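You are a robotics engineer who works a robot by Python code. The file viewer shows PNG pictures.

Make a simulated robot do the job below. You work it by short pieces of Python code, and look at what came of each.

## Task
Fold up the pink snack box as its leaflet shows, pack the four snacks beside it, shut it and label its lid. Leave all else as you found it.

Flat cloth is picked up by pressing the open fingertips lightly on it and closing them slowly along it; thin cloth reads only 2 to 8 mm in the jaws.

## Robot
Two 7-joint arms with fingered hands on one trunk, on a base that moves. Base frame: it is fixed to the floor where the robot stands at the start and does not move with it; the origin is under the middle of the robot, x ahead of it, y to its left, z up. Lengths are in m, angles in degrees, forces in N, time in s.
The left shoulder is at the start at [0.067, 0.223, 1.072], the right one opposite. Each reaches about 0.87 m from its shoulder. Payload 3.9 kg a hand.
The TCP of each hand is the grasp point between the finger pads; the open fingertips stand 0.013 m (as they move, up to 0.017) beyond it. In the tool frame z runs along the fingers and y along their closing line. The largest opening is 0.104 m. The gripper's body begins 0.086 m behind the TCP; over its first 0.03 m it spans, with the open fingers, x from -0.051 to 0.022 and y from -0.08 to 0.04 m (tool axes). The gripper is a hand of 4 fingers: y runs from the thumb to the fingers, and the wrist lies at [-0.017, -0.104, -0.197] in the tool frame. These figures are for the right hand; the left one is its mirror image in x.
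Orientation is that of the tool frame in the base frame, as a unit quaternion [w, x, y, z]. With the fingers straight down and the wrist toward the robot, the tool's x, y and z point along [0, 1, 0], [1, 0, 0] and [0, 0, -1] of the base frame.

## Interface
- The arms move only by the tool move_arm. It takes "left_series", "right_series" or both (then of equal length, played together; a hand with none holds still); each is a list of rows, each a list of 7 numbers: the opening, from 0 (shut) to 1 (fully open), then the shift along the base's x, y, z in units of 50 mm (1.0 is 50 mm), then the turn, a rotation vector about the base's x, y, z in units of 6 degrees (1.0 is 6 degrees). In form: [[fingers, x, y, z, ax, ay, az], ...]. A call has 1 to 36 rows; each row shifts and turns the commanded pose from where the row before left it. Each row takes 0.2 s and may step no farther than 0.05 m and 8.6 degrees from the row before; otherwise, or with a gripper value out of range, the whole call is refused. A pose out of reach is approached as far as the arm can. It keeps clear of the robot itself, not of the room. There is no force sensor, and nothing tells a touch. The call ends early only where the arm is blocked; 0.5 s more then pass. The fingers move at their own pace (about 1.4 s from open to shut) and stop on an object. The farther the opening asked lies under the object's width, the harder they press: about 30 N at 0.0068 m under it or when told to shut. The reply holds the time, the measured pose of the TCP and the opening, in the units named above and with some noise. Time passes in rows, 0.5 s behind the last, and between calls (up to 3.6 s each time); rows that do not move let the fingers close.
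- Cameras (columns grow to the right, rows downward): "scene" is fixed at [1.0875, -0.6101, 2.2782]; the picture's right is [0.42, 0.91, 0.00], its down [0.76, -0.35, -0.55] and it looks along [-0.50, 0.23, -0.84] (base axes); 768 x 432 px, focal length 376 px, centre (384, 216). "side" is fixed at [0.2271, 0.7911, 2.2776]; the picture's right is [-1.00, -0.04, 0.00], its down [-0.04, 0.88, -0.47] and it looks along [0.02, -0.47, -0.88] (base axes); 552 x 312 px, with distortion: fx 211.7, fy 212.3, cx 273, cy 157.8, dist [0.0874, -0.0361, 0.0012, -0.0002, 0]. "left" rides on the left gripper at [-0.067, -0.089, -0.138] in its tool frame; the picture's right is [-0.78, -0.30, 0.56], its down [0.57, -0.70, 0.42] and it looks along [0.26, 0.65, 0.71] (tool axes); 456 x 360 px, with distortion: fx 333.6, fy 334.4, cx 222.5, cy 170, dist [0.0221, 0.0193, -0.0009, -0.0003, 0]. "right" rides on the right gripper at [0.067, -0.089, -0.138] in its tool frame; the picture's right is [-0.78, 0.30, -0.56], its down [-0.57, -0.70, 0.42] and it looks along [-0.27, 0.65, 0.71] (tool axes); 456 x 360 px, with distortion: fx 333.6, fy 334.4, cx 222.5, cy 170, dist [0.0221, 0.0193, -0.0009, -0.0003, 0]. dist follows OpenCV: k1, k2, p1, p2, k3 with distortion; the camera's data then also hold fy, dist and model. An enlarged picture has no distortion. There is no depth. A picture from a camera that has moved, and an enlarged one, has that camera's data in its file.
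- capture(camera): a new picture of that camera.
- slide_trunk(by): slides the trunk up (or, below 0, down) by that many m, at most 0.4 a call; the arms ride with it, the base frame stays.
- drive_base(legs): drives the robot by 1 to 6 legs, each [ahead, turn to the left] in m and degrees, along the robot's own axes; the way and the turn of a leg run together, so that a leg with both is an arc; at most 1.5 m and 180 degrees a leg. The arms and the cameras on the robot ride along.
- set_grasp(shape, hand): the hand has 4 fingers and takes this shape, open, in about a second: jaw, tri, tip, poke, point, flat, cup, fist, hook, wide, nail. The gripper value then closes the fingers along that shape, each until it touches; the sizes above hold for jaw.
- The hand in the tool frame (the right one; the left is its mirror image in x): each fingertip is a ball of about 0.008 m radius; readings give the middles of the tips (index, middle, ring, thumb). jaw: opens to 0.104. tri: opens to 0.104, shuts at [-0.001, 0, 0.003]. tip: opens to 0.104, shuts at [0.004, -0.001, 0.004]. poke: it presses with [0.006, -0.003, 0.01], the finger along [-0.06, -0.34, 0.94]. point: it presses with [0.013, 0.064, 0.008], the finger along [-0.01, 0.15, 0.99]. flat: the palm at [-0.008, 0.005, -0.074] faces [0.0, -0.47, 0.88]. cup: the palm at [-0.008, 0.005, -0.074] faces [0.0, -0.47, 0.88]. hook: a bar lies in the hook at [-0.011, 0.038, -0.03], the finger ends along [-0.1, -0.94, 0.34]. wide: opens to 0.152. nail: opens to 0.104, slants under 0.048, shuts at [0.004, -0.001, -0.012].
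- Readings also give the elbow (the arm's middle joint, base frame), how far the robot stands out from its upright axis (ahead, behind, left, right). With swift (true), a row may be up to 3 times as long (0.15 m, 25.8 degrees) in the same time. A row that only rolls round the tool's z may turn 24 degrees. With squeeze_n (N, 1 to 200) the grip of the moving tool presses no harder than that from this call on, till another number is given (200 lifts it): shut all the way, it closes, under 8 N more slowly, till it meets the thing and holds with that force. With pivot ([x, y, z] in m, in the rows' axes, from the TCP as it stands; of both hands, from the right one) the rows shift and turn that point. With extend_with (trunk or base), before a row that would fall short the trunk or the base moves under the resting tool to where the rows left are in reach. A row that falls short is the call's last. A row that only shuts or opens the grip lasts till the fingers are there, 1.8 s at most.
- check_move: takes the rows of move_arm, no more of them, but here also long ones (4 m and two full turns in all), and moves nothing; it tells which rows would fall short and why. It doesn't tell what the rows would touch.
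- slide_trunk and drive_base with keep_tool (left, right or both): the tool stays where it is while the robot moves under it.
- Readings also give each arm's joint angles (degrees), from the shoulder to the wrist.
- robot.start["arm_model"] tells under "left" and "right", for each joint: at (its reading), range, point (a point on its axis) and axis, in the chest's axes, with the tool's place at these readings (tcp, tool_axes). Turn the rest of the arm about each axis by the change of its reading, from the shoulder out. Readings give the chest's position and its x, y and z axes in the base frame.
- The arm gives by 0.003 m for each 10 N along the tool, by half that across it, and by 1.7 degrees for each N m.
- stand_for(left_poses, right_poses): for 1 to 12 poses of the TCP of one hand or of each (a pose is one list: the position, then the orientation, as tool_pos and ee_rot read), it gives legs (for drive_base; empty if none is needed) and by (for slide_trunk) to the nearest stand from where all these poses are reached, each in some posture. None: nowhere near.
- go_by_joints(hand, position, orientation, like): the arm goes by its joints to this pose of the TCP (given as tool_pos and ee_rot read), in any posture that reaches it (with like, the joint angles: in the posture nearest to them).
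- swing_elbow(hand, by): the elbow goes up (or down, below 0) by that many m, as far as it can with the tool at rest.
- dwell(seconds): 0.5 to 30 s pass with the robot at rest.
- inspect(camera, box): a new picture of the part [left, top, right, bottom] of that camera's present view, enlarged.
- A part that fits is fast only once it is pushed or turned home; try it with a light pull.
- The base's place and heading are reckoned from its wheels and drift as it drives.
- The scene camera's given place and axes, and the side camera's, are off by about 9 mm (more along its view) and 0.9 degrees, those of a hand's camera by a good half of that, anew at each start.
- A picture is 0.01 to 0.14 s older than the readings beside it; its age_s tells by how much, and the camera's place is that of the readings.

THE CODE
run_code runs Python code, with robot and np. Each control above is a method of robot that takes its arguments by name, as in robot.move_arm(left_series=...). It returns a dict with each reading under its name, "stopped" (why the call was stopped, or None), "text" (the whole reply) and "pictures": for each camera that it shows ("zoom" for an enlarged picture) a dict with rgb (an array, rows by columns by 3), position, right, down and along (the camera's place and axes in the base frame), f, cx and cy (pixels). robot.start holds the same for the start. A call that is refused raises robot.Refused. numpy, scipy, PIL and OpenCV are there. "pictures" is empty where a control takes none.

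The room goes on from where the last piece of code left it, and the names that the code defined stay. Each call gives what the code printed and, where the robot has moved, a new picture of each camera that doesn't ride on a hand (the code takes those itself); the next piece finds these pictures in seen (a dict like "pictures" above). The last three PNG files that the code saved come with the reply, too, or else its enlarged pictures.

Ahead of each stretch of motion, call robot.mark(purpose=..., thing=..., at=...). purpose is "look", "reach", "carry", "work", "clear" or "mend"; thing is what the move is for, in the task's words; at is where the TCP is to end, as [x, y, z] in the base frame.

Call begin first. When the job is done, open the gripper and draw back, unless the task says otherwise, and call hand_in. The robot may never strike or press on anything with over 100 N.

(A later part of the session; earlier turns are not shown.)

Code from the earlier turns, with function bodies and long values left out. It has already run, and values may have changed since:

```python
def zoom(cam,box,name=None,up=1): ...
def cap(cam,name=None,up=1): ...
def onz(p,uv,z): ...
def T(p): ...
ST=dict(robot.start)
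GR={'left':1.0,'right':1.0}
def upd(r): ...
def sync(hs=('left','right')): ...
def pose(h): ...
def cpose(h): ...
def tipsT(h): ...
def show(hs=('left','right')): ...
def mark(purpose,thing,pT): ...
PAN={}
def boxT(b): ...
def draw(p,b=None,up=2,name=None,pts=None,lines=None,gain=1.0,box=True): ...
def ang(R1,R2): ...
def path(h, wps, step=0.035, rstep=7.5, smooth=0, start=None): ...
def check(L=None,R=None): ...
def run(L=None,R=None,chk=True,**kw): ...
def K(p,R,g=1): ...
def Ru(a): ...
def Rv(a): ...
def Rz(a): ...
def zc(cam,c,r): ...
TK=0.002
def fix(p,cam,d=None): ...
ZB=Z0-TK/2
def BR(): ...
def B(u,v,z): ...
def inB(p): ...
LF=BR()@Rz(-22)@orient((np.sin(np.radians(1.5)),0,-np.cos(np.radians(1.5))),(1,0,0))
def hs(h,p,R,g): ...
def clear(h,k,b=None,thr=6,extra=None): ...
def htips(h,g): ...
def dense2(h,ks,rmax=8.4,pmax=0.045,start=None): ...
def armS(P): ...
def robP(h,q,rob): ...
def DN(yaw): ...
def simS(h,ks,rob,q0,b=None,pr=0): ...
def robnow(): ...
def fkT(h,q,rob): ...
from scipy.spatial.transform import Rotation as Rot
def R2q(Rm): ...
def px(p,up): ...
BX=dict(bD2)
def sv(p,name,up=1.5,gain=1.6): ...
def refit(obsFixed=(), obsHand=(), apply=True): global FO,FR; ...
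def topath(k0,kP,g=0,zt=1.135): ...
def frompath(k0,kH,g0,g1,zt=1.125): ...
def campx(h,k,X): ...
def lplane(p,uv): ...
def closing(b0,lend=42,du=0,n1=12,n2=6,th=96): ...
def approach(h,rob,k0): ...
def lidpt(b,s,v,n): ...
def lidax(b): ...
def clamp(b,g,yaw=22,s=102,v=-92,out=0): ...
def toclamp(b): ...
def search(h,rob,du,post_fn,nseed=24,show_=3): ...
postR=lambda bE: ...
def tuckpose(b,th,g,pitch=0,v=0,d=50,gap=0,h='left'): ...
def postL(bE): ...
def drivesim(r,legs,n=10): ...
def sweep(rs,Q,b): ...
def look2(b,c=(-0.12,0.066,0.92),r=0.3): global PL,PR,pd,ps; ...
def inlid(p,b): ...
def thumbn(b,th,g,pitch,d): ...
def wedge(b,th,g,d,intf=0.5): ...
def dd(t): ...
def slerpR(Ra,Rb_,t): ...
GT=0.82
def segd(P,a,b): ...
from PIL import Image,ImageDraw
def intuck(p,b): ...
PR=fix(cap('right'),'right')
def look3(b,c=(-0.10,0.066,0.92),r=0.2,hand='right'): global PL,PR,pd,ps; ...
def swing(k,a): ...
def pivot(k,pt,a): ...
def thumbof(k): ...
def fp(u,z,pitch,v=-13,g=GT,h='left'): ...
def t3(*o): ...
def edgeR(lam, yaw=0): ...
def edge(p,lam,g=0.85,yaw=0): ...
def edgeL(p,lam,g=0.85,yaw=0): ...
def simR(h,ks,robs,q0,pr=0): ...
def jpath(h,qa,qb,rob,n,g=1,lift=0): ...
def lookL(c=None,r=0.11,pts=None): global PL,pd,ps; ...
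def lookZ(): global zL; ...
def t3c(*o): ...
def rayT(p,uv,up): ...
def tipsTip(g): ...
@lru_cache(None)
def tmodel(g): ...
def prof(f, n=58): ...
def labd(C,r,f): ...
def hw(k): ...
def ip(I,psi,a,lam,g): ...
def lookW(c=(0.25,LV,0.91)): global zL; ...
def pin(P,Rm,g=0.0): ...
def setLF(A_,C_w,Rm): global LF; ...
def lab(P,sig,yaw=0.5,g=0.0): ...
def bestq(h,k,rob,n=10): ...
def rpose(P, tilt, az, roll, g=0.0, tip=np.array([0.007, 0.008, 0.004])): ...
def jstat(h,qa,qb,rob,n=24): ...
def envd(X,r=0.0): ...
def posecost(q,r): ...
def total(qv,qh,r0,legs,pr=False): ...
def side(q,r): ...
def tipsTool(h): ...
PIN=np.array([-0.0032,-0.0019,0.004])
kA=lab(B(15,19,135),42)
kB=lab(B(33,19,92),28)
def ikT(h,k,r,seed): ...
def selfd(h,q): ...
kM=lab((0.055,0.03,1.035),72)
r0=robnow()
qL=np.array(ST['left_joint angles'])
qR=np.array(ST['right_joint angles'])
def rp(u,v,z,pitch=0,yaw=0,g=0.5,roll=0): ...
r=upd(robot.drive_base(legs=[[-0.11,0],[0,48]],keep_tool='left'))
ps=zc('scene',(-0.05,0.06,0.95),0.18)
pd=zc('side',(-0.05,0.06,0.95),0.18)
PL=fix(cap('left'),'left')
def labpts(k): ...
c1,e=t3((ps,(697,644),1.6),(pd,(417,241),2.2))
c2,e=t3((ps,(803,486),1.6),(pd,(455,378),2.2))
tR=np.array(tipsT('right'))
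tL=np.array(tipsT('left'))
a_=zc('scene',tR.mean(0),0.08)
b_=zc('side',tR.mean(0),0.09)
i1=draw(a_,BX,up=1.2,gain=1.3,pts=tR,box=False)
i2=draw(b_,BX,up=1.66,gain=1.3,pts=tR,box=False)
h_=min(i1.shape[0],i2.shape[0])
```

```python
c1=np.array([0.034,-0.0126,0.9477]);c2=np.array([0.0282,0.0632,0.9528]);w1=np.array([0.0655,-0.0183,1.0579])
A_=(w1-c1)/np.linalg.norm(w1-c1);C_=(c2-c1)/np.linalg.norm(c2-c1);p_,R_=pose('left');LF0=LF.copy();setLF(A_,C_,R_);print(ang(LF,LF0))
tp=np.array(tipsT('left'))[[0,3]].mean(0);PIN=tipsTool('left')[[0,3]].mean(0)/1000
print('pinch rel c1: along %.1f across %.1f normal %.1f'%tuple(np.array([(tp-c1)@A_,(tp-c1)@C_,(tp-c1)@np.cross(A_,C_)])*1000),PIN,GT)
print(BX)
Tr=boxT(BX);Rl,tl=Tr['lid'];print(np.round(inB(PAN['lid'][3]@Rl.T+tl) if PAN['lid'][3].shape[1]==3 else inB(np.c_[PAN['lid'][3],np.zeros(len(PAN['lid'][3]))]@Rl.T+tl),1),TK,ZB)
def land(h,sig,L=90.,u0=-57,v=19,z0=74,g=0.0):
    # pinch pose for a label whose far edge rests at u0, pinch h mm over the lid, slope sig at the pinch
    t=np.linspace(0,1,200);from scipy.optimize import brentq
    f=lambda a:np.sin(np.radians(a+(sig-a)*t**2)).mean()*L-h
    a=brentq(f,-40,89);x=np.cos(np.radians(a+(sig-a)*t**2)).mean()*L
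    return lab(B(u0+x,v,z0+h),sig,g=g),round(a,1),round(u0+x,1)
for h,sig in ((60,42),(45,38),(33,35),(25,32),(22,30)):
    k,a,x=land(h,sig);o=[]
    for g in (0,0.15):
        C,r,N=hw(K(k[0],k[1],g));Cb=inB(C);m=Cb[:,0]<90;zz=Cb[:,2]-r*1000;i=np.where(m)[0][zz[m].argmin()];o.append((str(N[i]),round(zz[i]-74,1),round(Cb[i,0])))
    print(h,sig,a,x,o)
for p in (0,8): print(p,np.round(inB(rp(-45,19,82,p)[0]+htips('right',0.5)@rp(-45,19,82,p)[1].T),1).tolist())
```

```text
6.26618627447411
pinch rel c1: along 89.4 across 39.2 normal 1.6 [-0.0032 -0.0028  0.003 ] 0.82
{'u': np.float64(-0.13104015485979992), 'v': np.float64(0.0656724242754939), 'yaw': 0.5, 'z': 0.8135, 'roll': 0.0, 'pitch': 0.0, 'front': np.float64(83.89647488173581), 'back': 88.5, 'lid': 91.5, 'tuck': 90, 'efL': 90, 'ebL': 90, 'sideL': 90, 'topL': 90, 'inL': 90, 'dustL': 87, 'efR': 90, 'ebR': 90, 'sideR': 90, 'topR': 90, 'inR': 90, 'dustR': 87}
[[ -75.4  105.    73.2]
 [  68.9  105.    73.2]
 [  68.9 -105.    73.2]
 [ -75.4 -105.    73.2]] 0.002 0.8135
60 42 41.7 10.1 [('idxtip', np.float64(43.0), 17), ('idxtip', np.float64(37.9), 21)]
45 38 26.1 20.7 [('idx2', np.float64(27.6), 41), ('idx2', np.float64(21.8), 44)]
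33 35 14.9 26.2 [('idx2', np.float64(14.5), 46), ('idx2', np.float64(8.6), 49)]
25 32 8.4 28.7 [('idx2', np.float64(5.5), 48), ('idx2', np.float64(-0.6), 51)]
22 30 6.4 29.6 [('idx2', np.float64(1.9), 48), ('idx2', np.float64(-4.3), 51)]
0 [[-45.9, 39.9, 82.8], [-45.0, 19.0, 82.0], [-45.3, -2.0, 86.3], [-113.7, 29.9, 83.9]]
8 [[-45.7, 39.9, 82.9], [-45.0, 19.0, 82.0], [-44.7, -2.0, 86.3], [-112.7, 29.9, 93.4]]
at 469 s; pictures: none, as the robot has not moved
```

```python
r1=robnow();qL=np.array(ST['left_joint angles']);qR=np.array(ST['right_joint angles'])
kT,_,_=land(60,42);kHov=K(kT[0]+[0,0,0.014],kT[1],0)
kRdy=rp(-88,8,118,8,0,0.5,0)
pL=path('left',[(kHov[0]+[0.035,-0.012,0.035],slerpR(cpose('left')[1],kHov[1],0.72),0),(kHov[0],kHov[1],0)],step=0.02,rstep=3.2,smooth=2)
pR=path('right',[(kRdy[0]+[-0.015,-0.09,0.045],slerpR(cpose('right')[1],kRdy[1],0.8),0.55),(kRdy[0],kRdy[1],0.5)],step=0.035,rstep=8,smooth=2,start=(*cpose('right'),1.0))
print(len(pL),len(pR))
oL=simS('left',pL,r1,qL,BX,pr=3);oR=simS('right',pR,r1,qR,BX,pr=3)
print('label low',[round((labpts(k)[:,2].min()-0.8877)*1000) for k in pL]);print([clear('right',k,thr=15) for k in pR])
def armgap(qa,qb,r):
    Sa=np.vstack([armS(robP('left',qa,r))[0],np.c_[hs('left',*fkT('left',qa,r)[:2],0.0)[0],hs('left',*fkT('left',qa,r)[:2],0.0)[1]]])
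    Sb=np.vstack([armS(robP('right',qb,r))[0],np.c_[hs('right',*fkT('right',qb,r)[:2],0.5)[0],hs('right',*fkT('right',qb,r)[:2],0.5)[1]]])
    return round(1000*(np.linalg.norm(Sa[:,None,:3]-Sb[:,:3],axis=-1)-Sa[:,3:4]-Sb[:,3]).min())
kF=land(28,35)[0];qF=simS('left',dense2('left',[kF],start=kHov),r1,oL[-1][0],BX,pr=9)[-1][0];qP=simS('right',dense2('right',[rp(-45,8,82,8)],start=kRdy),r1,oR[-1][0],BX,pr=9)[-1][0]
print('gaps',armgap(oL[-1][0],oR[-1][0],r1),armgap(qF,qP,r1))
print(check(L=pL,R=pR))
```

```text
11 12
0 [0.04 0.03 1.03] [  44   31  -42   80   31 -109   97] e0.000 m6 137 leaf/elbow [-0.21  0.25  1.22]
3 [-0.01  0.05  1.02] [  37   32  -38   88   36 -114   96] e0.000 m0 105 leaf/elbow [-0.23  0.28  1.2 ]
6 [-0.07  0.07  1.  ] [  33   39  -40   96   48 -115  100] e0.000 m0 86 leaf/elbow [-0.24  0.31  1.2 ]
9 [-0.11  0.09  0.97] [  29   39  -39   97   54 -115   98] e0.000 m0 73 leaf/elbow [-0.25  0.33  1.19]
10 [-0.12  0.09  0.96] [  27   39  -39   96   56 -114   97] e0.000 m0 71 leaf/elbow [-0.26  0.33  1.18]
0 [-0.26 -0.24  0.94] [ 25  70 -62 106 109 -27  46] e0.000 m37 263 cab/fore [-0.63 -0.44  1.28]
3 [-0.26 -0.15  0.95] [ 30  67 -74 122  49 -30  87] e0.000 m21 280 cab/fore [-0.61 -0.44  1.27]
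6 [-0.27 -0.06  0.97] [ 34  53 -79 128  25 -56  93] e0.000 m16 280 lid/fore [-0.56 -0.41  1.23]
9 [-0.26  0.02  0.97] [ 43  31 -89 121  16 -76  91] e0.000 m23 269 lid/fore [-0.47 -0.34  1.2 ]
11 [-0.25  0.08  0.94] [ 47  14 -95 106  14 -81  89] e0.000 m33 242 lid/fore [-0.43 -0.27  1.18]
label low [56, 53, 50, 47, 44, 42, 39, 35, 29, 21, 14]
[[], [], [], [], [], [], [], [], [], [], [], []]
0 [-0.11  0.09  0.94] [  30   37  -41   87   57 -112   93] e0.000 m3 76 leaf/elbow [-0.25  0.31  1.18]
1 [-0.1   0.09  0.92] [  33   34  -43   77   58 -110   88] e0.000 m5 88 leaf/elbow [-0.25  0.29  1.19]
0 [-0.23  0.08  0.92] [ 48  13 -95 100  14 -77  88] e0.000 m35 217 lid/fore [-0.43 -0.26  1.18]
1 [-0.21  0.08  0.9 ] [ 48  10 -95  94  15 -73  87] e0.000 m33 193 lid/fore [-0.42 -0.25  1.18]
gaps 54 30
every row is in reach
True
at 469 s; pictures: scene, side
```

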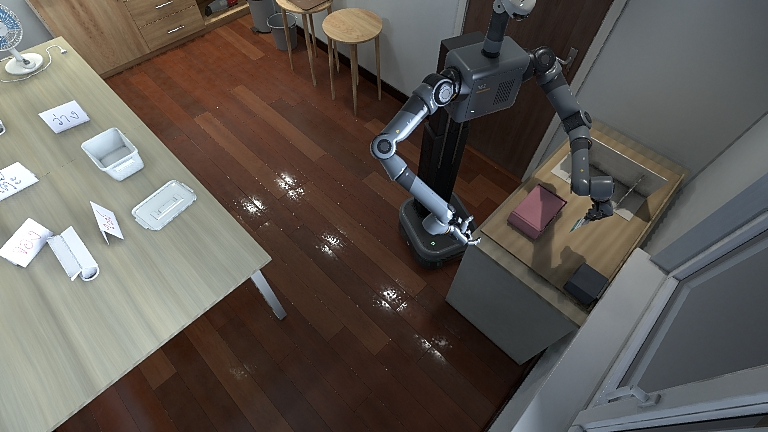

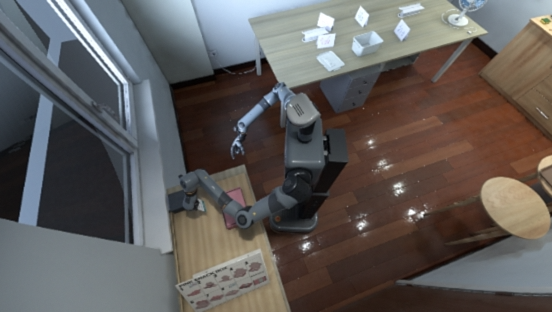

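```python
def allS(h,q,r,g):
    a,Na=armS(robP(h,q,r));k=fkT(h,q,r);C,rr,N=hs(h,k[0],k[1],g);return np.vstack([a,np.c_[C,rr]]),list(Na)+list(N)
def armgap(qa,qb,r):
    Sa,Na=allS('left',qa,r,0.0);Sb,Nb=allS('right',qb,r,0.5);D=np.linalg.norm(Sa[:,None,:3]-Sb[:,:3],axis=-1)-Sa[:,3:4]-Sb[:,3];i,j=np.unravel_index(D.argmin(),D.shape)
    return round(1000*D.min()),Na[i],Nb[j]
for yaw in (0,15,25):
  for pitch in (8,5):
    q1=simS('right',dense2('right',[rp(-88,8,118,pitch,yaw)],start=kRdy),r1,oR[-1][0],BX)[-1][0];q2=simS('right',dense2('right',[rp(-45,8,82,pitch,yaw)],start=kRdy),r1,oR[-1][0],BX)[-1][0]
    q3=simS('right',dense2('right',[rp(52,30,82,pitch,yaw)],start=kRdy),r1,oR[-1][0],BX)[-1][0]
    print(yaw,pitch,armgap(oL[-1][0],q1,r1),armgap(qF,q2,r1),np.round(q3))
```

```text
0 8 (54, 'thumbtip', 'mid1') (30, 'thumbtip', 'mid1') [ 55.  -3. -90.  69.  25. -63.  78.]
0 5 (55, 'thumbtip', 'mid1') (32, 'thumbtip', 'mid1') [ 54.  -2. -92.  71.  20. -62.  81.]
15 8 (54, 'thumbtip', 'mid1') (30, 'thumbtip', 'mid1') [ 57.   2. -92.  73.  30. -55.  65.]
15 5 (56, 'thumbtip', 'mid1') (32, 'thumbtip', 'mid1') [ 56.   4. -93.  75.  25. -53.  68.]
25 8 (53, 'thumb2', 'ring1') (31, 'thumb2', 'ring1') [ 60.   5. -94.  75.  36. -49.  55.]
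25 5 (55, 'thumb2', 'ring1') (33, 'thumb2', 'ring1') [ 59.   6. -95.  76.  30. -47.  59.]
at 469 s; pictures: none, as the robot has not moved
```

```python
kHov=K(kT[0]+[0,0,0.022],kT[1],0)
mark('reach','label on the lid',kRdy[0])
upd(robot.set_grasp(shape='jaw',hand='right'));GR['right']=1.0
pL=path('left',[(kHov[0]+[0.035,-0.012,0.03],slerpR(cpose('left')[1],kHov[1],0.72),0),(kHov[0],kHov[1],0)],step=0.019,rstep=3.0,smooth=2)
pR=path('right',[(kRdy[0]+[-0.015,-0.09,0.045],slerpR(cpose('right')[1],kRdy[1],0.8),0.6),(kRdy[0],kRdy[1],0.5)],step=0.035,rstep=8,smooth=2)
print(len(pL),len(pR))
mark('carry','label',kHov[0])
print(run(L=pL,R=pR));show();print(tipsTool('left')[[0,3]],tipsTool('right'))
def lookP():
    global ps,pd,PL,PR
    ps=zc('scene',B(0,19,90),0.115);pd=zc('side',B(0,19,90),0.13);PL=fix(cap('left'),'left');PR=fix(cap('right'),'right')
    tg=[np.array([B(a,19+c,74.2) for a,c in((-57,-38),(-57,38),(57,38),(57,-38))])]
    draw(ps,name='a.png',up=1.6,gain=1.3,lines=tg,box=False);draw(pd,name='b.png',up=2.2,gain=1.3,lines=tg,box=False);draw(PR,name='c.png',up=2.5,gain=1.3,lines=tg,box=False)
lookP()
```

```text
13 12
True
t 473.7 stopped None robot [0.0578, 0.2532, -0.2] chest [0.0562, 0.2551, 1.3792]
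left tip p [-0.1179  0.0896  0.9712] err mm [1.1 0.3 0.2] rot err [-0.1 -0.3  0.3] w 0.0 q [33.7, 47.2, -48.6, 98.7, 66.4, -107.9, 102.2] elb [-0.23  0.35  1.22]
   tips [[-115.8, 85.2, 964.9], [-86.2, 101.8, 1012.1], [-90.4, 116.1, 1025.8], [-123.1, 85.5, 973.2]]
right jaw p [-0.2525  0.0846  0.9385] err mm [ 0.   0.8 -2. ] rot err [ 0.  0. -0.] w 0.0511 q [45.0, 14.3, -94.0, 106.2, 12.2, -81.4, 87.1] elb [-0.44 -0.26  1.18]
   tips [[-219.4, 95.2, 930.0], [-218.6, 73.2, 930.3], [-219.1, 52.7, 933.9], [-287.8, 84.4, 940.4]]
[[-6.9  2.4  3.1]
 [-0.1 -6.3  2.8]] [[ 10.3  34.    3.8]
 [-11.7  34.6   3.4]
 [-32.2  33.4  -0.1]
 [  0.1 -35.3   3. ]]
at 474 s; pictures: scene, side, a.png, b.png, c.png
```

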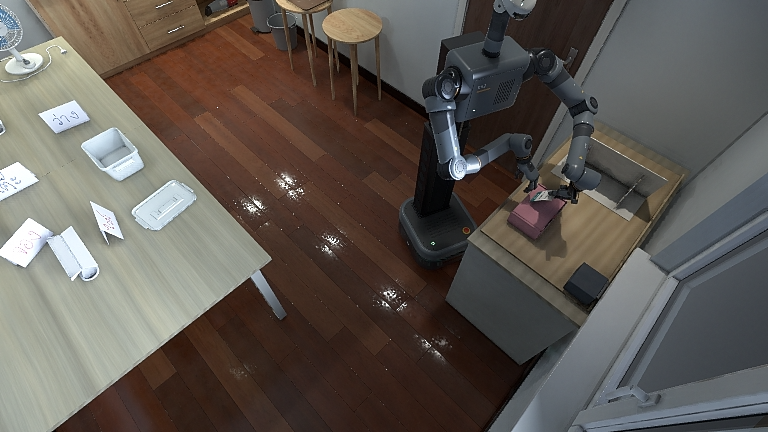

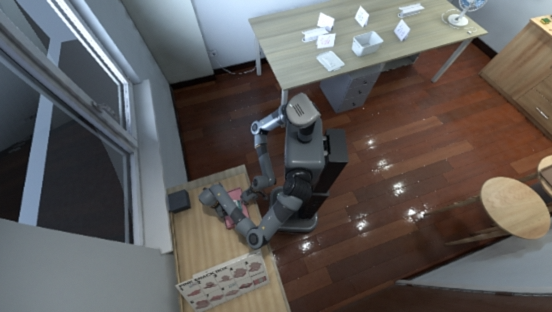

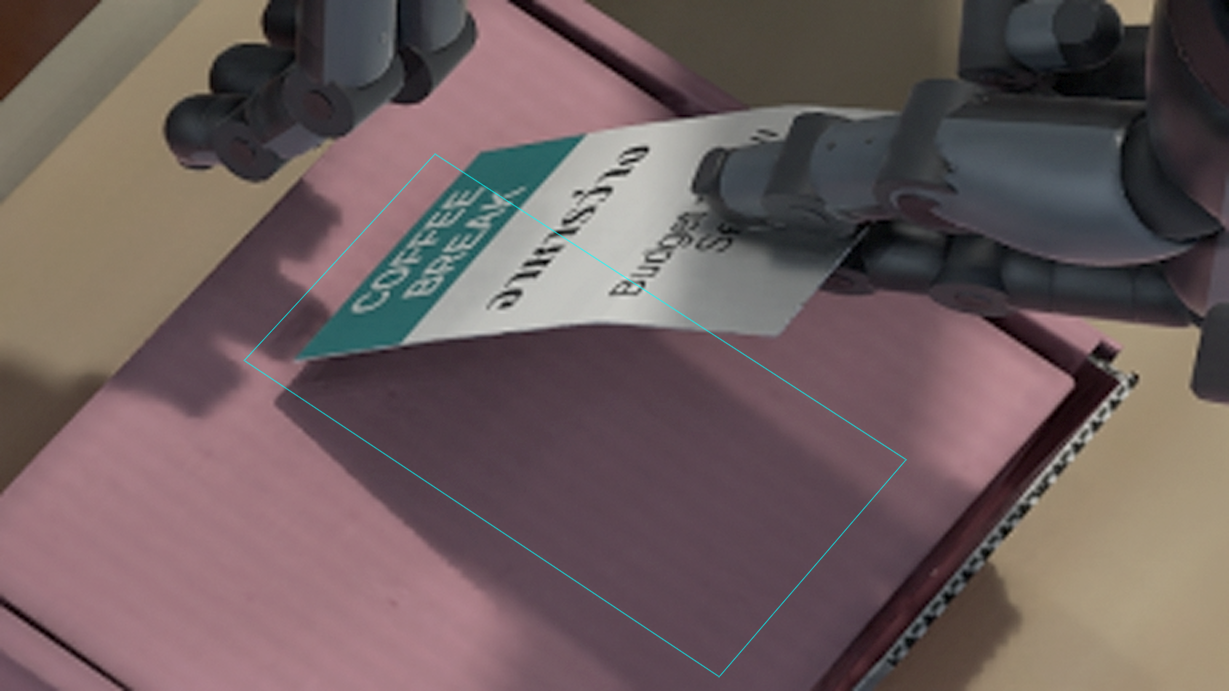

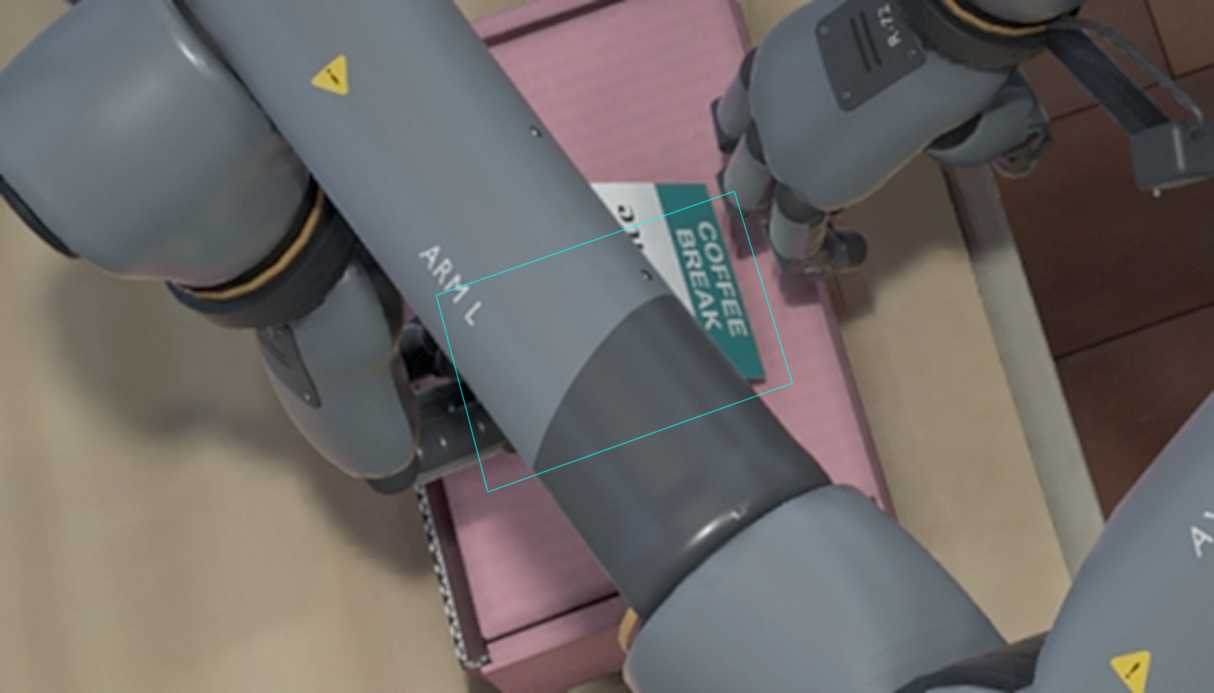

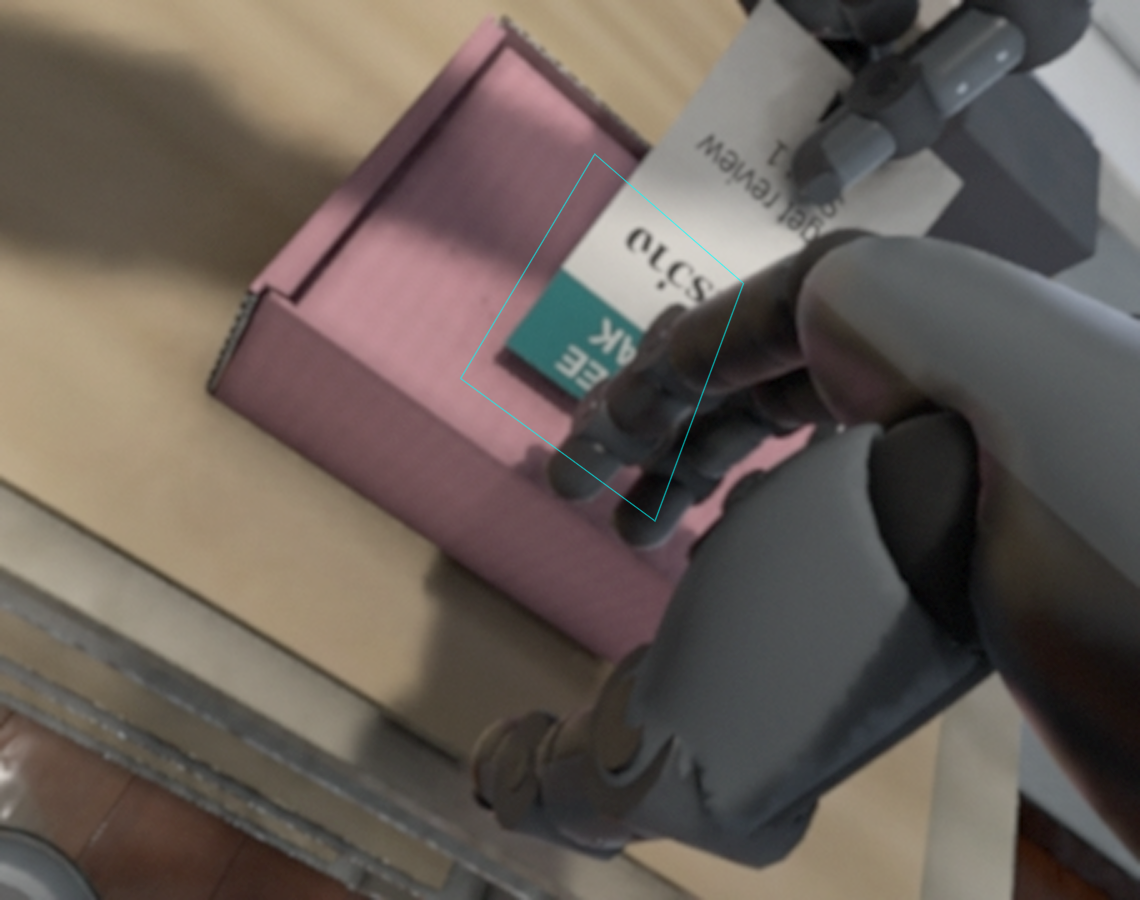

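```python
def m3(*o):
    X,e=t3(*o);return np.round(inB(X),1),e
print('teal -v',m3((ps,(296,358),1.6),(pd,(706,185),2.2)))
print('teal +v',m3((ps,(480,152),1.6),(pd,(764,379),2.2)),m3((ps,(480,152),1.6),(pd,(764,379),2.2),(PR,(505,346),2.5)))
print('band -v',m3((ps,(403,343),1.6),(pd,(656,183),2.2)))
print('band +v',m3((ps,(586,134),1.6),(PR,(560,268),2.5)))
print('white -v',m3((ps,(780,335),1.6),(PR,(963,182),2.5)))
print('pinch',np.round(inB(np.array(tipsT('left'))[[0,3]].mean(0)),1),np.round(inB(labpts((*pose('left'),0))),1))
draw(PR,BX,name='c.png',up=2.5,gain=1.3)
draw(PL,BX,name='b.png',up=2.5,gain=1.3)
```

```text
teal -v (array([-48. , -20.8,  85.9]), [0.0004, 0.0004])
teal +v (array([-48.5,  55.1,  84.5]), [0.0002, 0.0002]) (array([-48.2,  54. ,  86.3]), [0.0006, 0.0016, 0.0015])
band -v (array([-31.7, -20.5, 107.8]), [0.0009, 0.0009])
band +v (array([-31.5,  54.2, 108.3]), [0.0008, 0.0008])
white -v (array([ 30.2, -19.8, 171. ]), [0.0007, 0.0007])
pinch [ 11.8  19.6 155.6] [[ 29.1 -18.6 172.5]
 [ 28.7  57.4 172.3]
 [-55.2 -19.2  95.7]
 [-55.6  56.8  95.5]]
at 474 s; pictures: c.png, b.png
```

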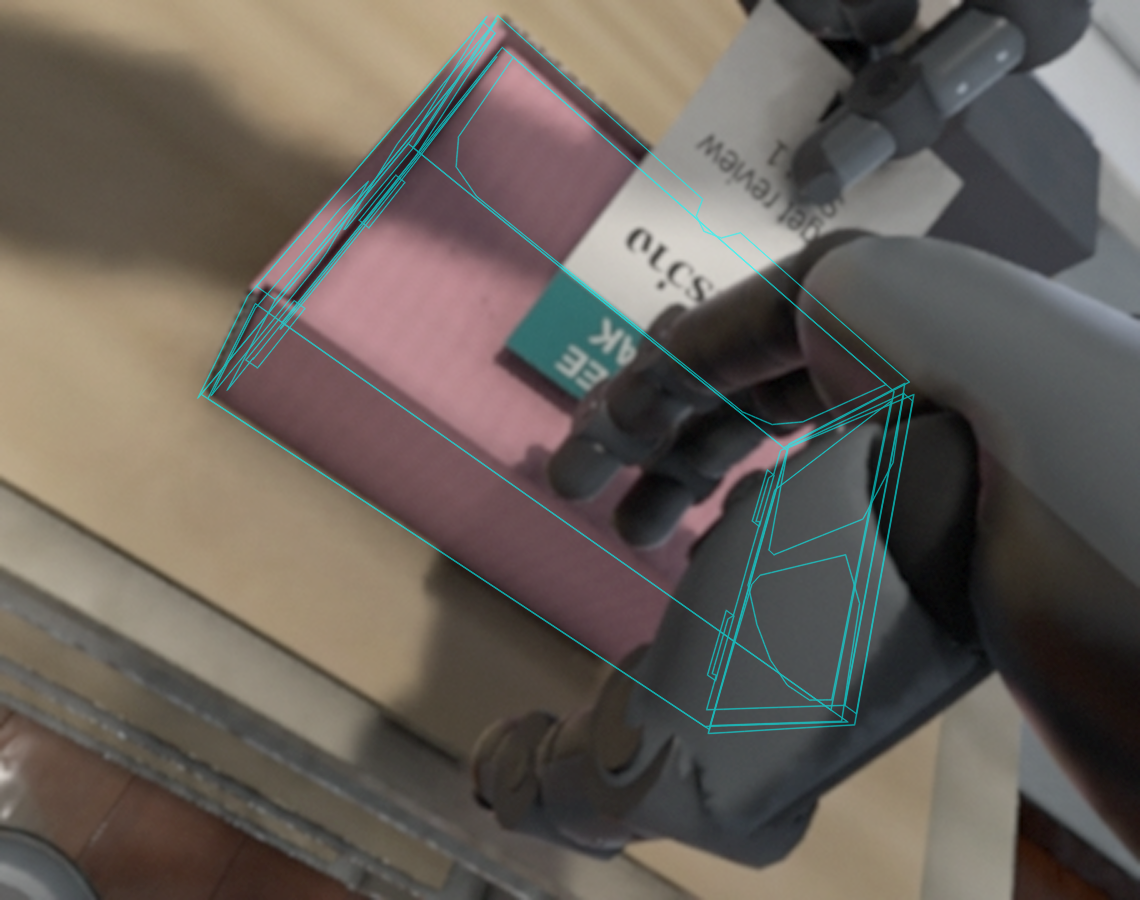

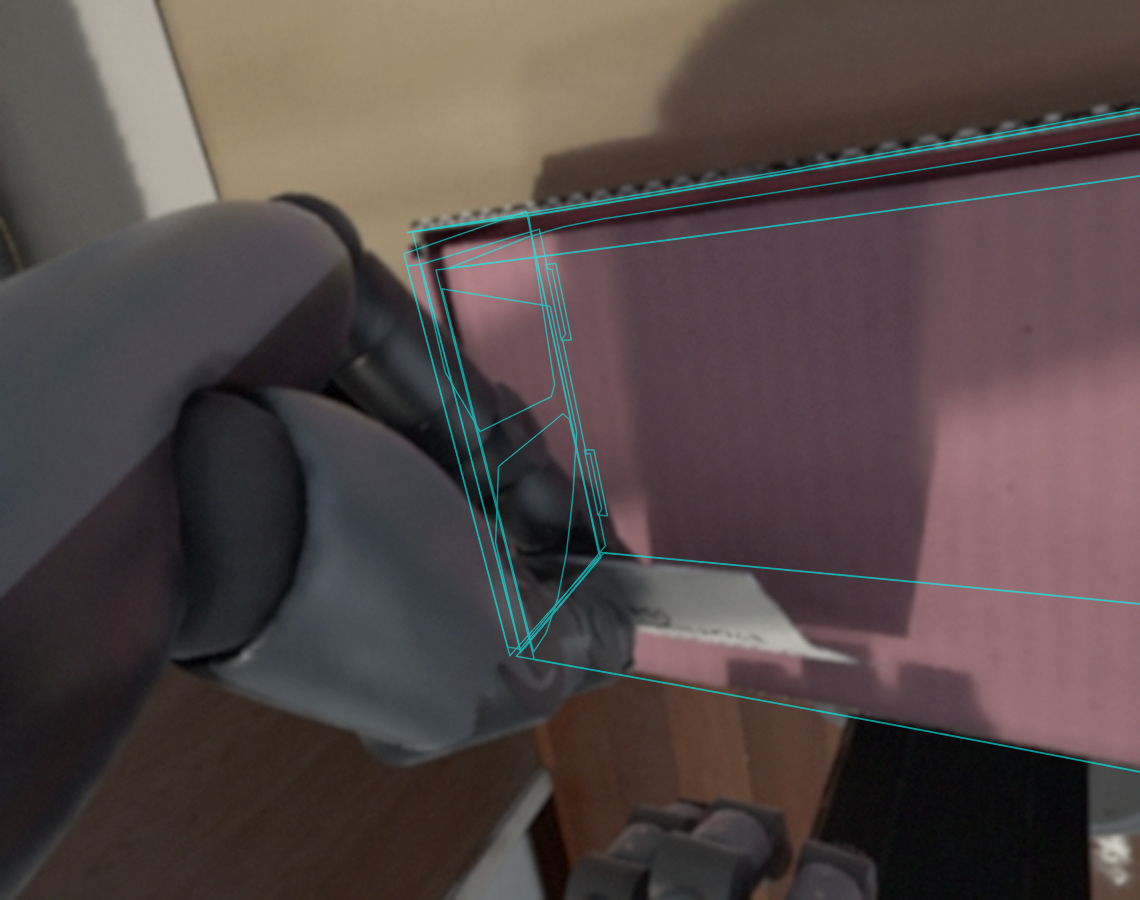

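```python
LL=91.5;VV=20.5
kA0=lab(B(2.3,VV,145),42.5)
arc=[land(h,s,LL,v=VV)[0] for h,s in ((63,42),(55,41),(47,39.5),(40,38),(34,36.5),(30,35.5),(28,35))]
print([land(h,s,LL,v=VV)[1:] for h,s in ((63,42),(47,39.5),(34,36.5),(28,35))])
pL=[K((cpose('left')[0]+kA0[0])/2+[-0.0015,0,0.001],kA0[1],0),kA0]+arc
kP0=rp(-44,8.5,92,8,0,0.5,0)
pR=[(*cpose('right'),0.5)]*4+path('right',[(rp(-56,8.5,106,8)[0],kP0[1],0.5),(kP0[0],kP0[1],0.5)],step=0.011,smooth=1)
print(len(pL),len(pR),[np.round(inB(k[0]+k[1]@PIN),1).tolist() for k in pL])
mark('carry','label',pL[-1][0])
print(run(L=pL,R=pR));show();print(tipsTool('left')[[0,3]]);print(np.round(inB(np.array(tipsT('right'))),1).tolist(),np.round(inB(np.array(tipsT('left'))),1).tolist())
lookP()
```

```text
[(44.3, np.float64(9.3)), (26.7, np.float64(21.3)), (14.7, np.float64(27.3)), (9.5, np.float64(29.3))]
9 10 [[4.7, 19.8, 151.5], [2.3, 20.5, 145.0], [9.3, 20.5, 137.0], [16.1, 20.5, 129.0], [21.3, 20.5, 121.0], [24.8, 20.5, 114.0], [27.3, 20.5, 108.0], [28.7, 20.5, 104.0], [29.3, 20.5, 102.0]]
True
t 476.2 stopped None robot [0.0578, 0.2532, -0.2] chest [0.0539, 0.2545, 1.3775]
left tip p [-0.0994  0.091   0.9164] err mm [ 0.2  0.  -0.3] rot err [0.1 0.1 0. ] w 0.0 q [39.6, 40.6, -55.6, 77.9, 70.3, -102.6, 91.4] elb [-0.22  0.31  1.22]
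   tips [[-98.2, 86.6, 909.9], [-62.7, 102.8, 952.9], [-65.0, 117.2, 967.1], [-104.3, 86.9, 919.1]]
right jaw p [-0.2087  0.0863  0.9137] err mm [-0.2  1.6 -0.8] rot err [ 0.1  0.2 -0.1] w 0.0511 q [46.9, 10.6, -92.9, 95.3, 15.0, -74.5, 84.8] elb [-0.42 -0.25  1.18]
   tips [[-175.7, 96.8, 905.1], [-174.9, 74.8, 905.4], [-175.4, 54.3, 909.0], [-244.1, 86.1, 915.8]]
[[-6.9  2.4  3.1]
 [-0.1 -6.3  2.8]]
[[-44.4, 31.5, 91.6], [-43.7, 9.5, 91.9], [-44.5, -11.0, 95.5], [-112.9, 21.4, 102.3]] [[33.1, 20.6, 96.4], [68.7, 36.6, 139.4], [66.5, 50.9, 153.6], [26.9, 21.0, 105.6]]
at 476 s; pictures: scene, side, a.png, b.png, c.png
```

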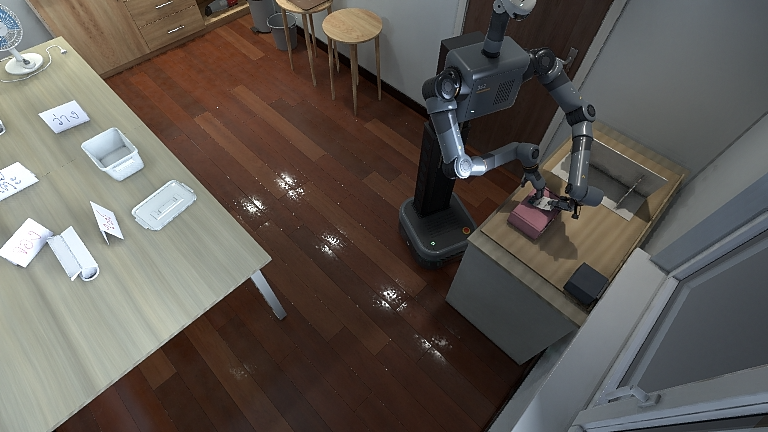

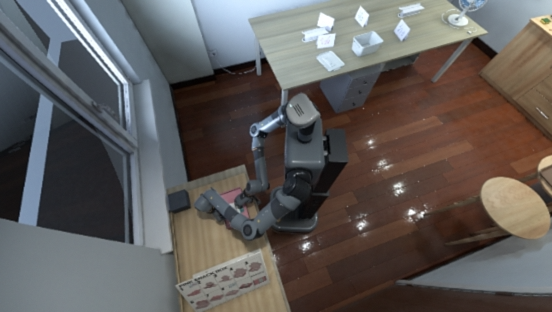

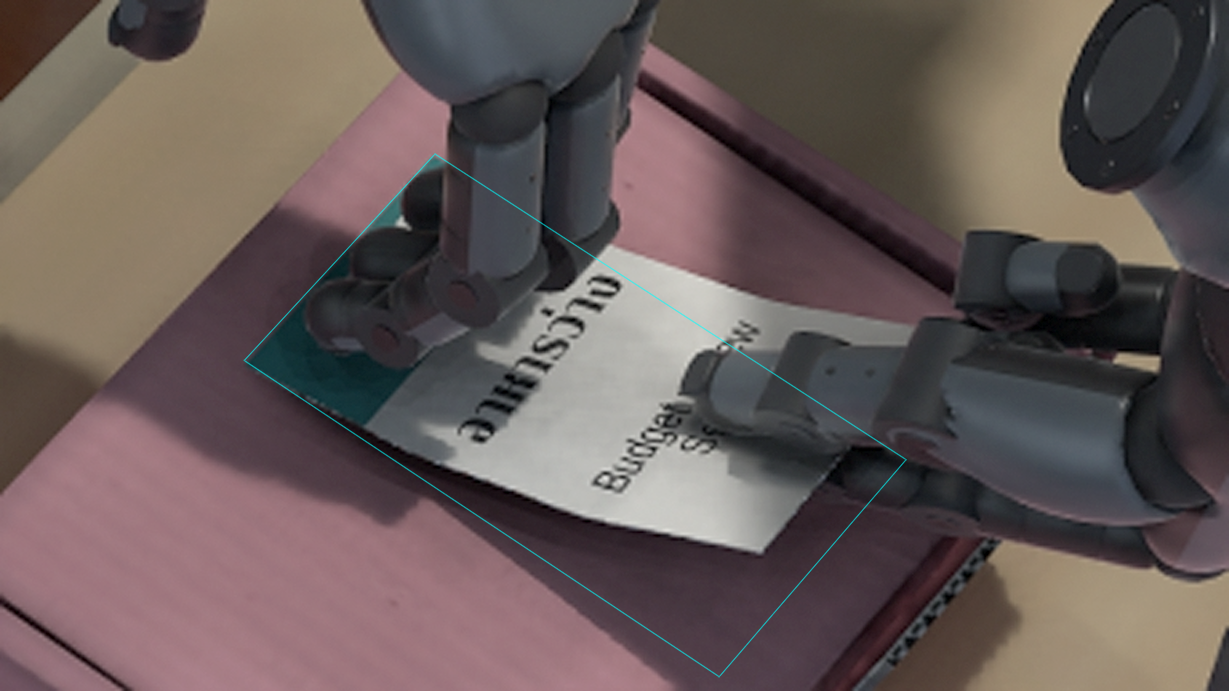

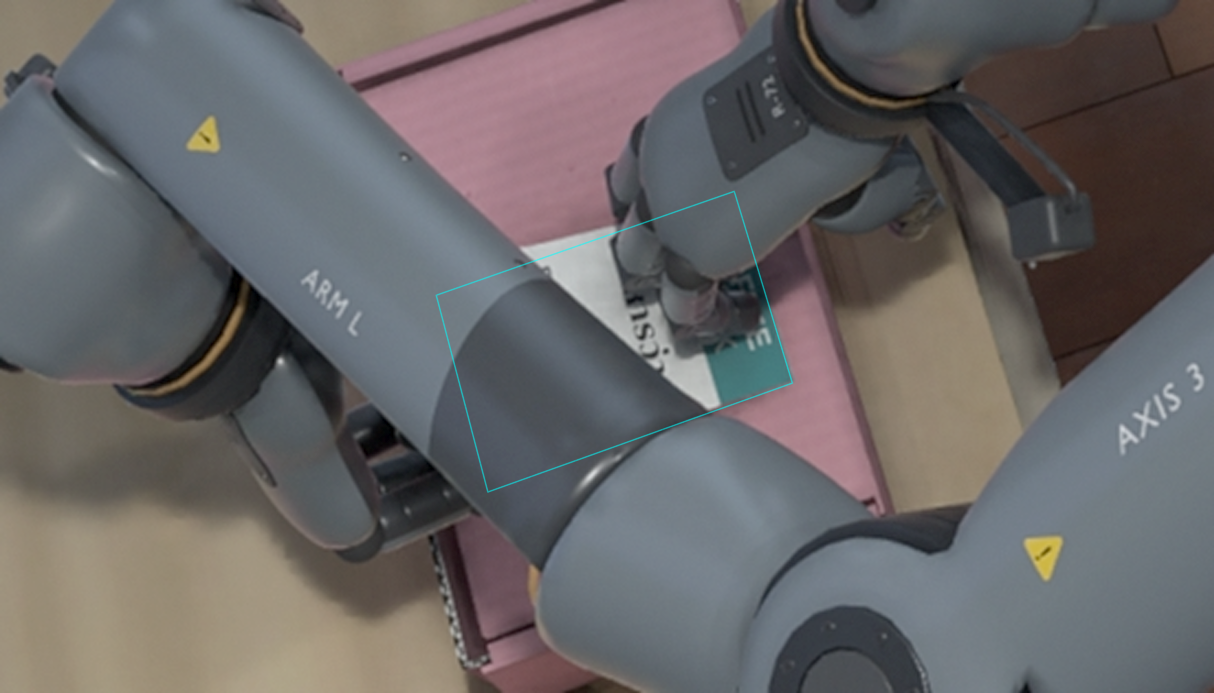

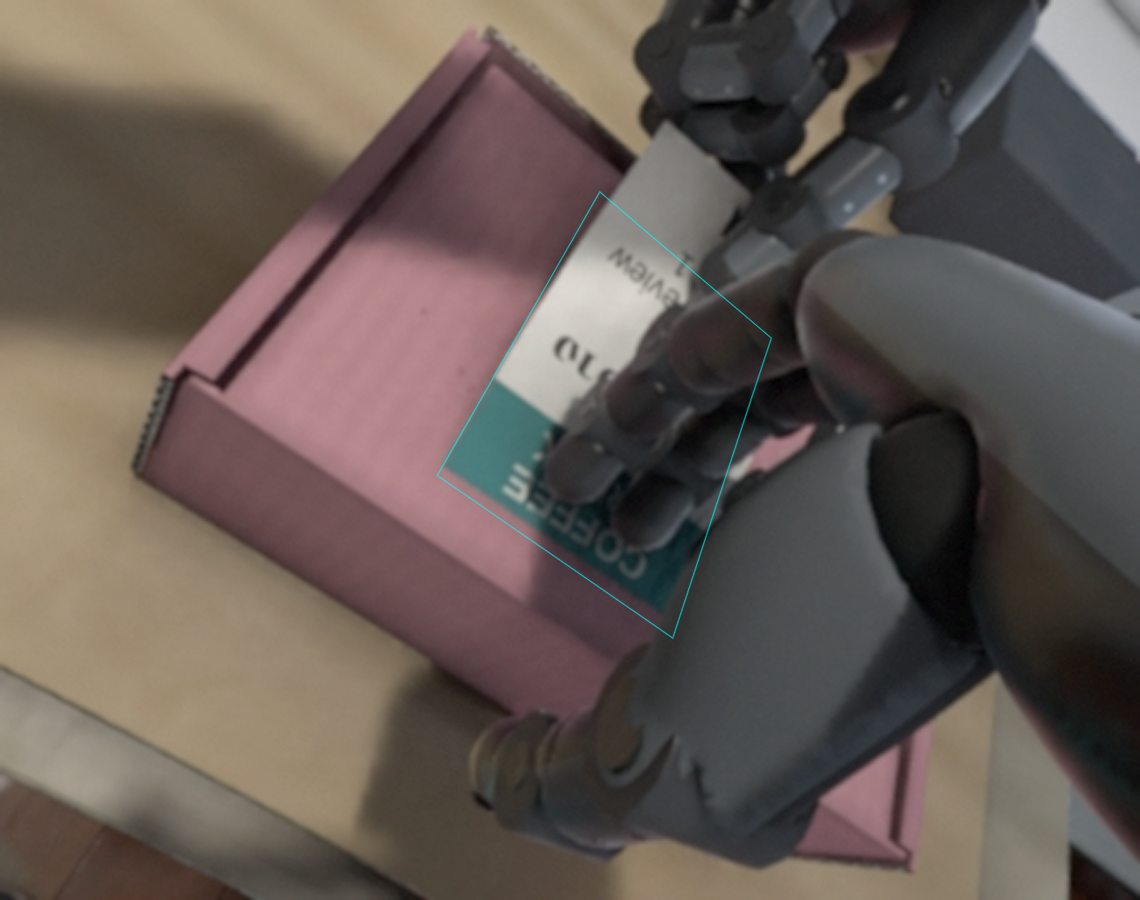

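```python
def rinfo():
    p,Rm=pose('right');c,Rc=cpose('right')
    print('R err',np.round((p-c)*1000,1),'rot',np.round(np.degrees(Rot.from_matrix(Rm@Rc.T).as_rotvec()),1),'tips box',np.round(inB(np.array(tipsT('right'))),1).tolist(),'tool',tipsTool('right').tolist())
ks=[rp(-45,8,z,8) for z in (86,82,79.5,78.5)]
mark('work','label on the lid',ks[-1][0])
print(run(R=ks));rinfo();lookP()
```

```text
True
R err [-0.1  1.7  4.3] rot [ 0.4 -0.7 -0.1] tips box [[-46.0, 30.7, 83.3], [-46.0, 9.8, 84.3], [-45.2, -11.4, 87.5], [-113.7, 21.0, 93.3]] tool [[9.9, 33.1, 4.4], [-11.0, 33.0, 3.3], [-32.2, 33.4, -0.1], [0.1, -35.3, 3.0]]
at 477 s; pictures: scene, side, a.png, b.png, c.png
```

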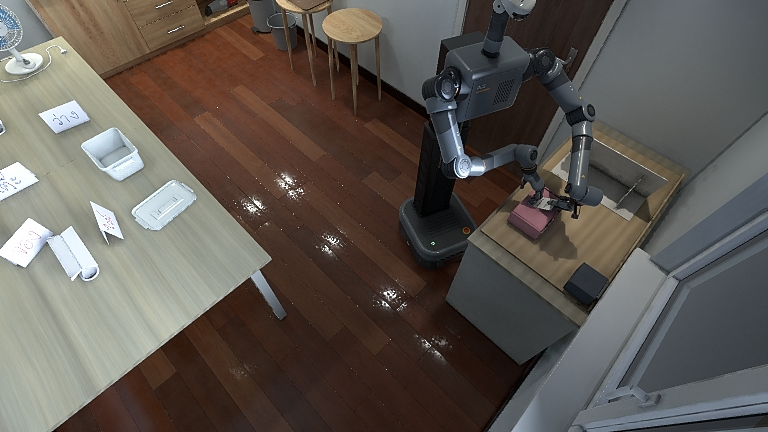

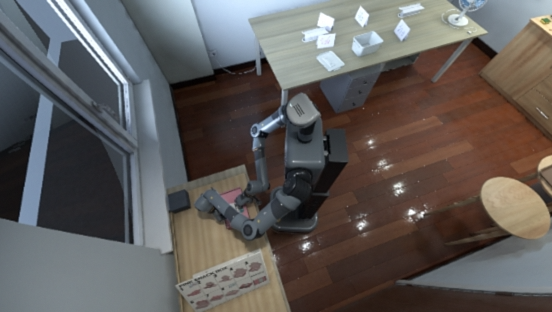

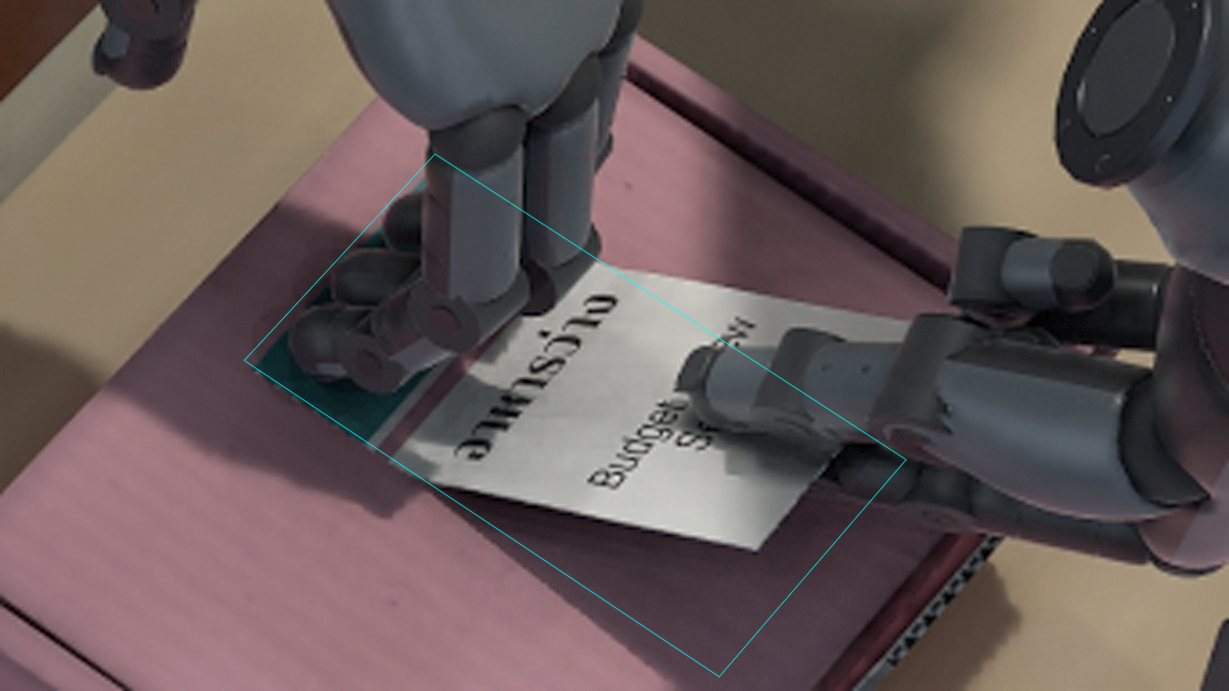

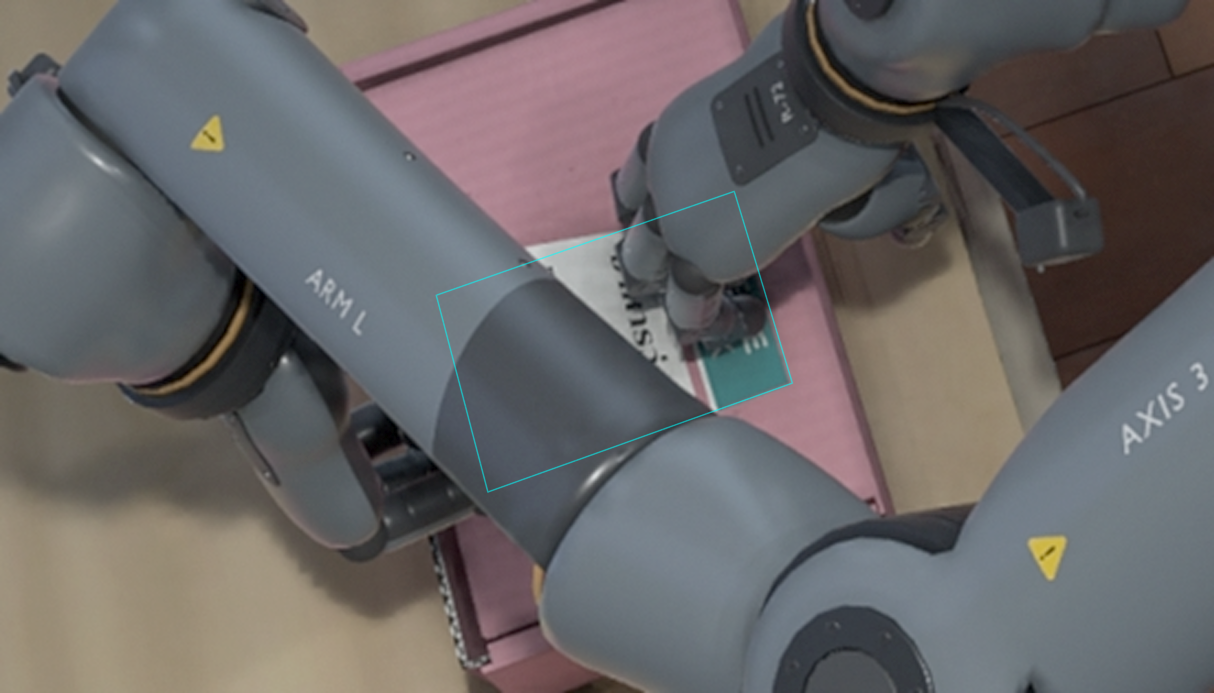

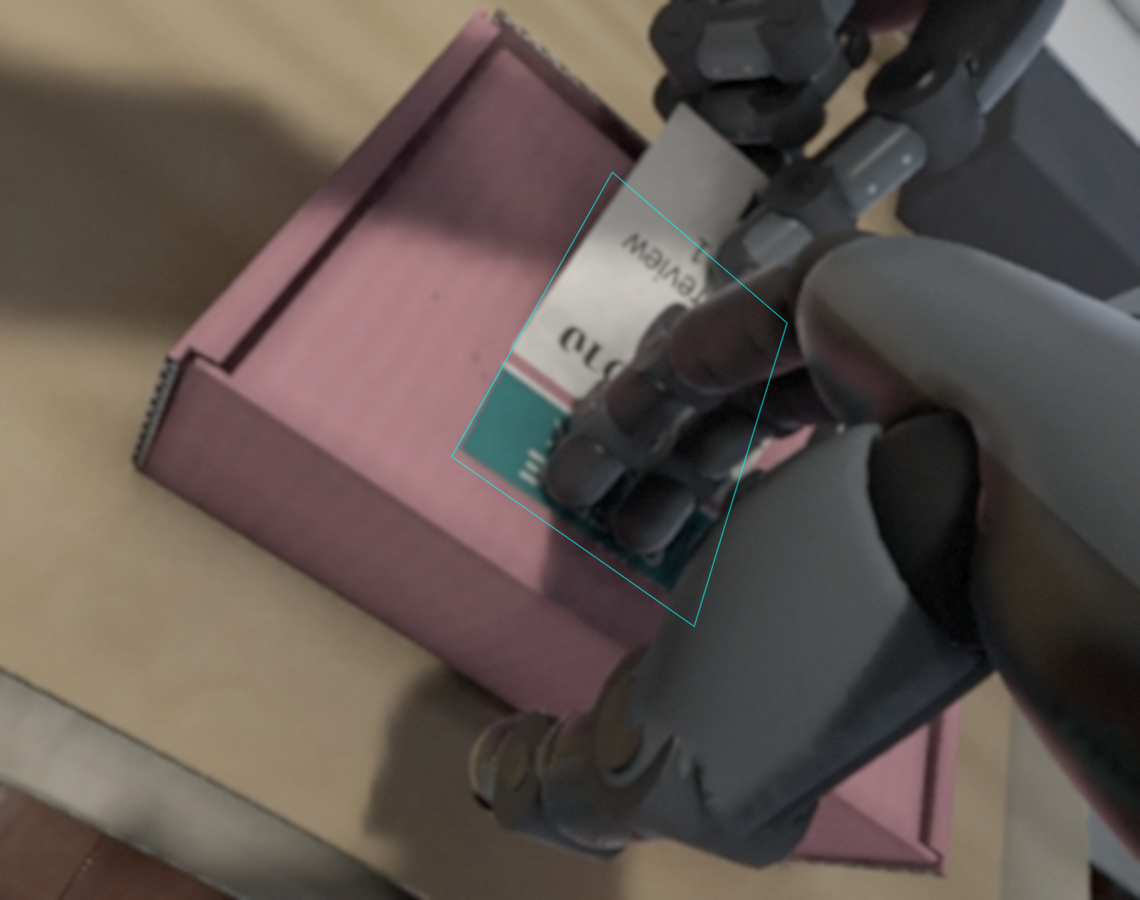

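```python
z1=fix(zoom('right',[165,105,285,205]),'right');sv(z1,'a.png',2.5,1.5)
z2=zc('scene',B(-25,0,76),0.055);sv(z2,'b.png',1.6,1.6)
PL=fix(cap('left'),'left');sv(PL,'c.png',2.5,1.6);show(('left',));print(tipsTool('left')[[0,3]])
for uv in ((246,361),(258,366),(366,441),(377,446),(392,455)): print(uv,np.round(inB(T(onz(ps,px(uv,1.6)[None],B(0,0,75)[2])[0])),1))
```

```text
t 477.5 stopped None robot [0.0579, 0.2532, -0.2] chest [0.0553, 0.2538, 1.379]
left tip p [-0.1005  0.0916  0.9166] err mm [-0.8  0.7 -0.1] rot err [ 0.2 -0.   0. ] w 0.0 q [39.5, 40.7, -55.6, 78.0, 70.3, -102.6, 91.5] elb [-0.22  0.31  1.22]
   tips [[-99.2, 87.2, 910.1], [-63.8, 103.4, 953.3], [-66.2, 117.8, 967.4], [-105.4, 87.5, 919.3]]
[[-6.9  2.4  3.1]
 [-0.1 -6.3  2.8]]
(246, 361) [-56.4 -19.6  75. ]
(258, 366) [-53.9 -18.9  75. ]
(366, 441) [-27.1 -19.6  75. ]
(377, 446) [-24.7 -19.1  75. ]
(392, 455) [-21.2 -18.9  75. ]
at 477 s; pictures: a.png, b.png, c.png
```

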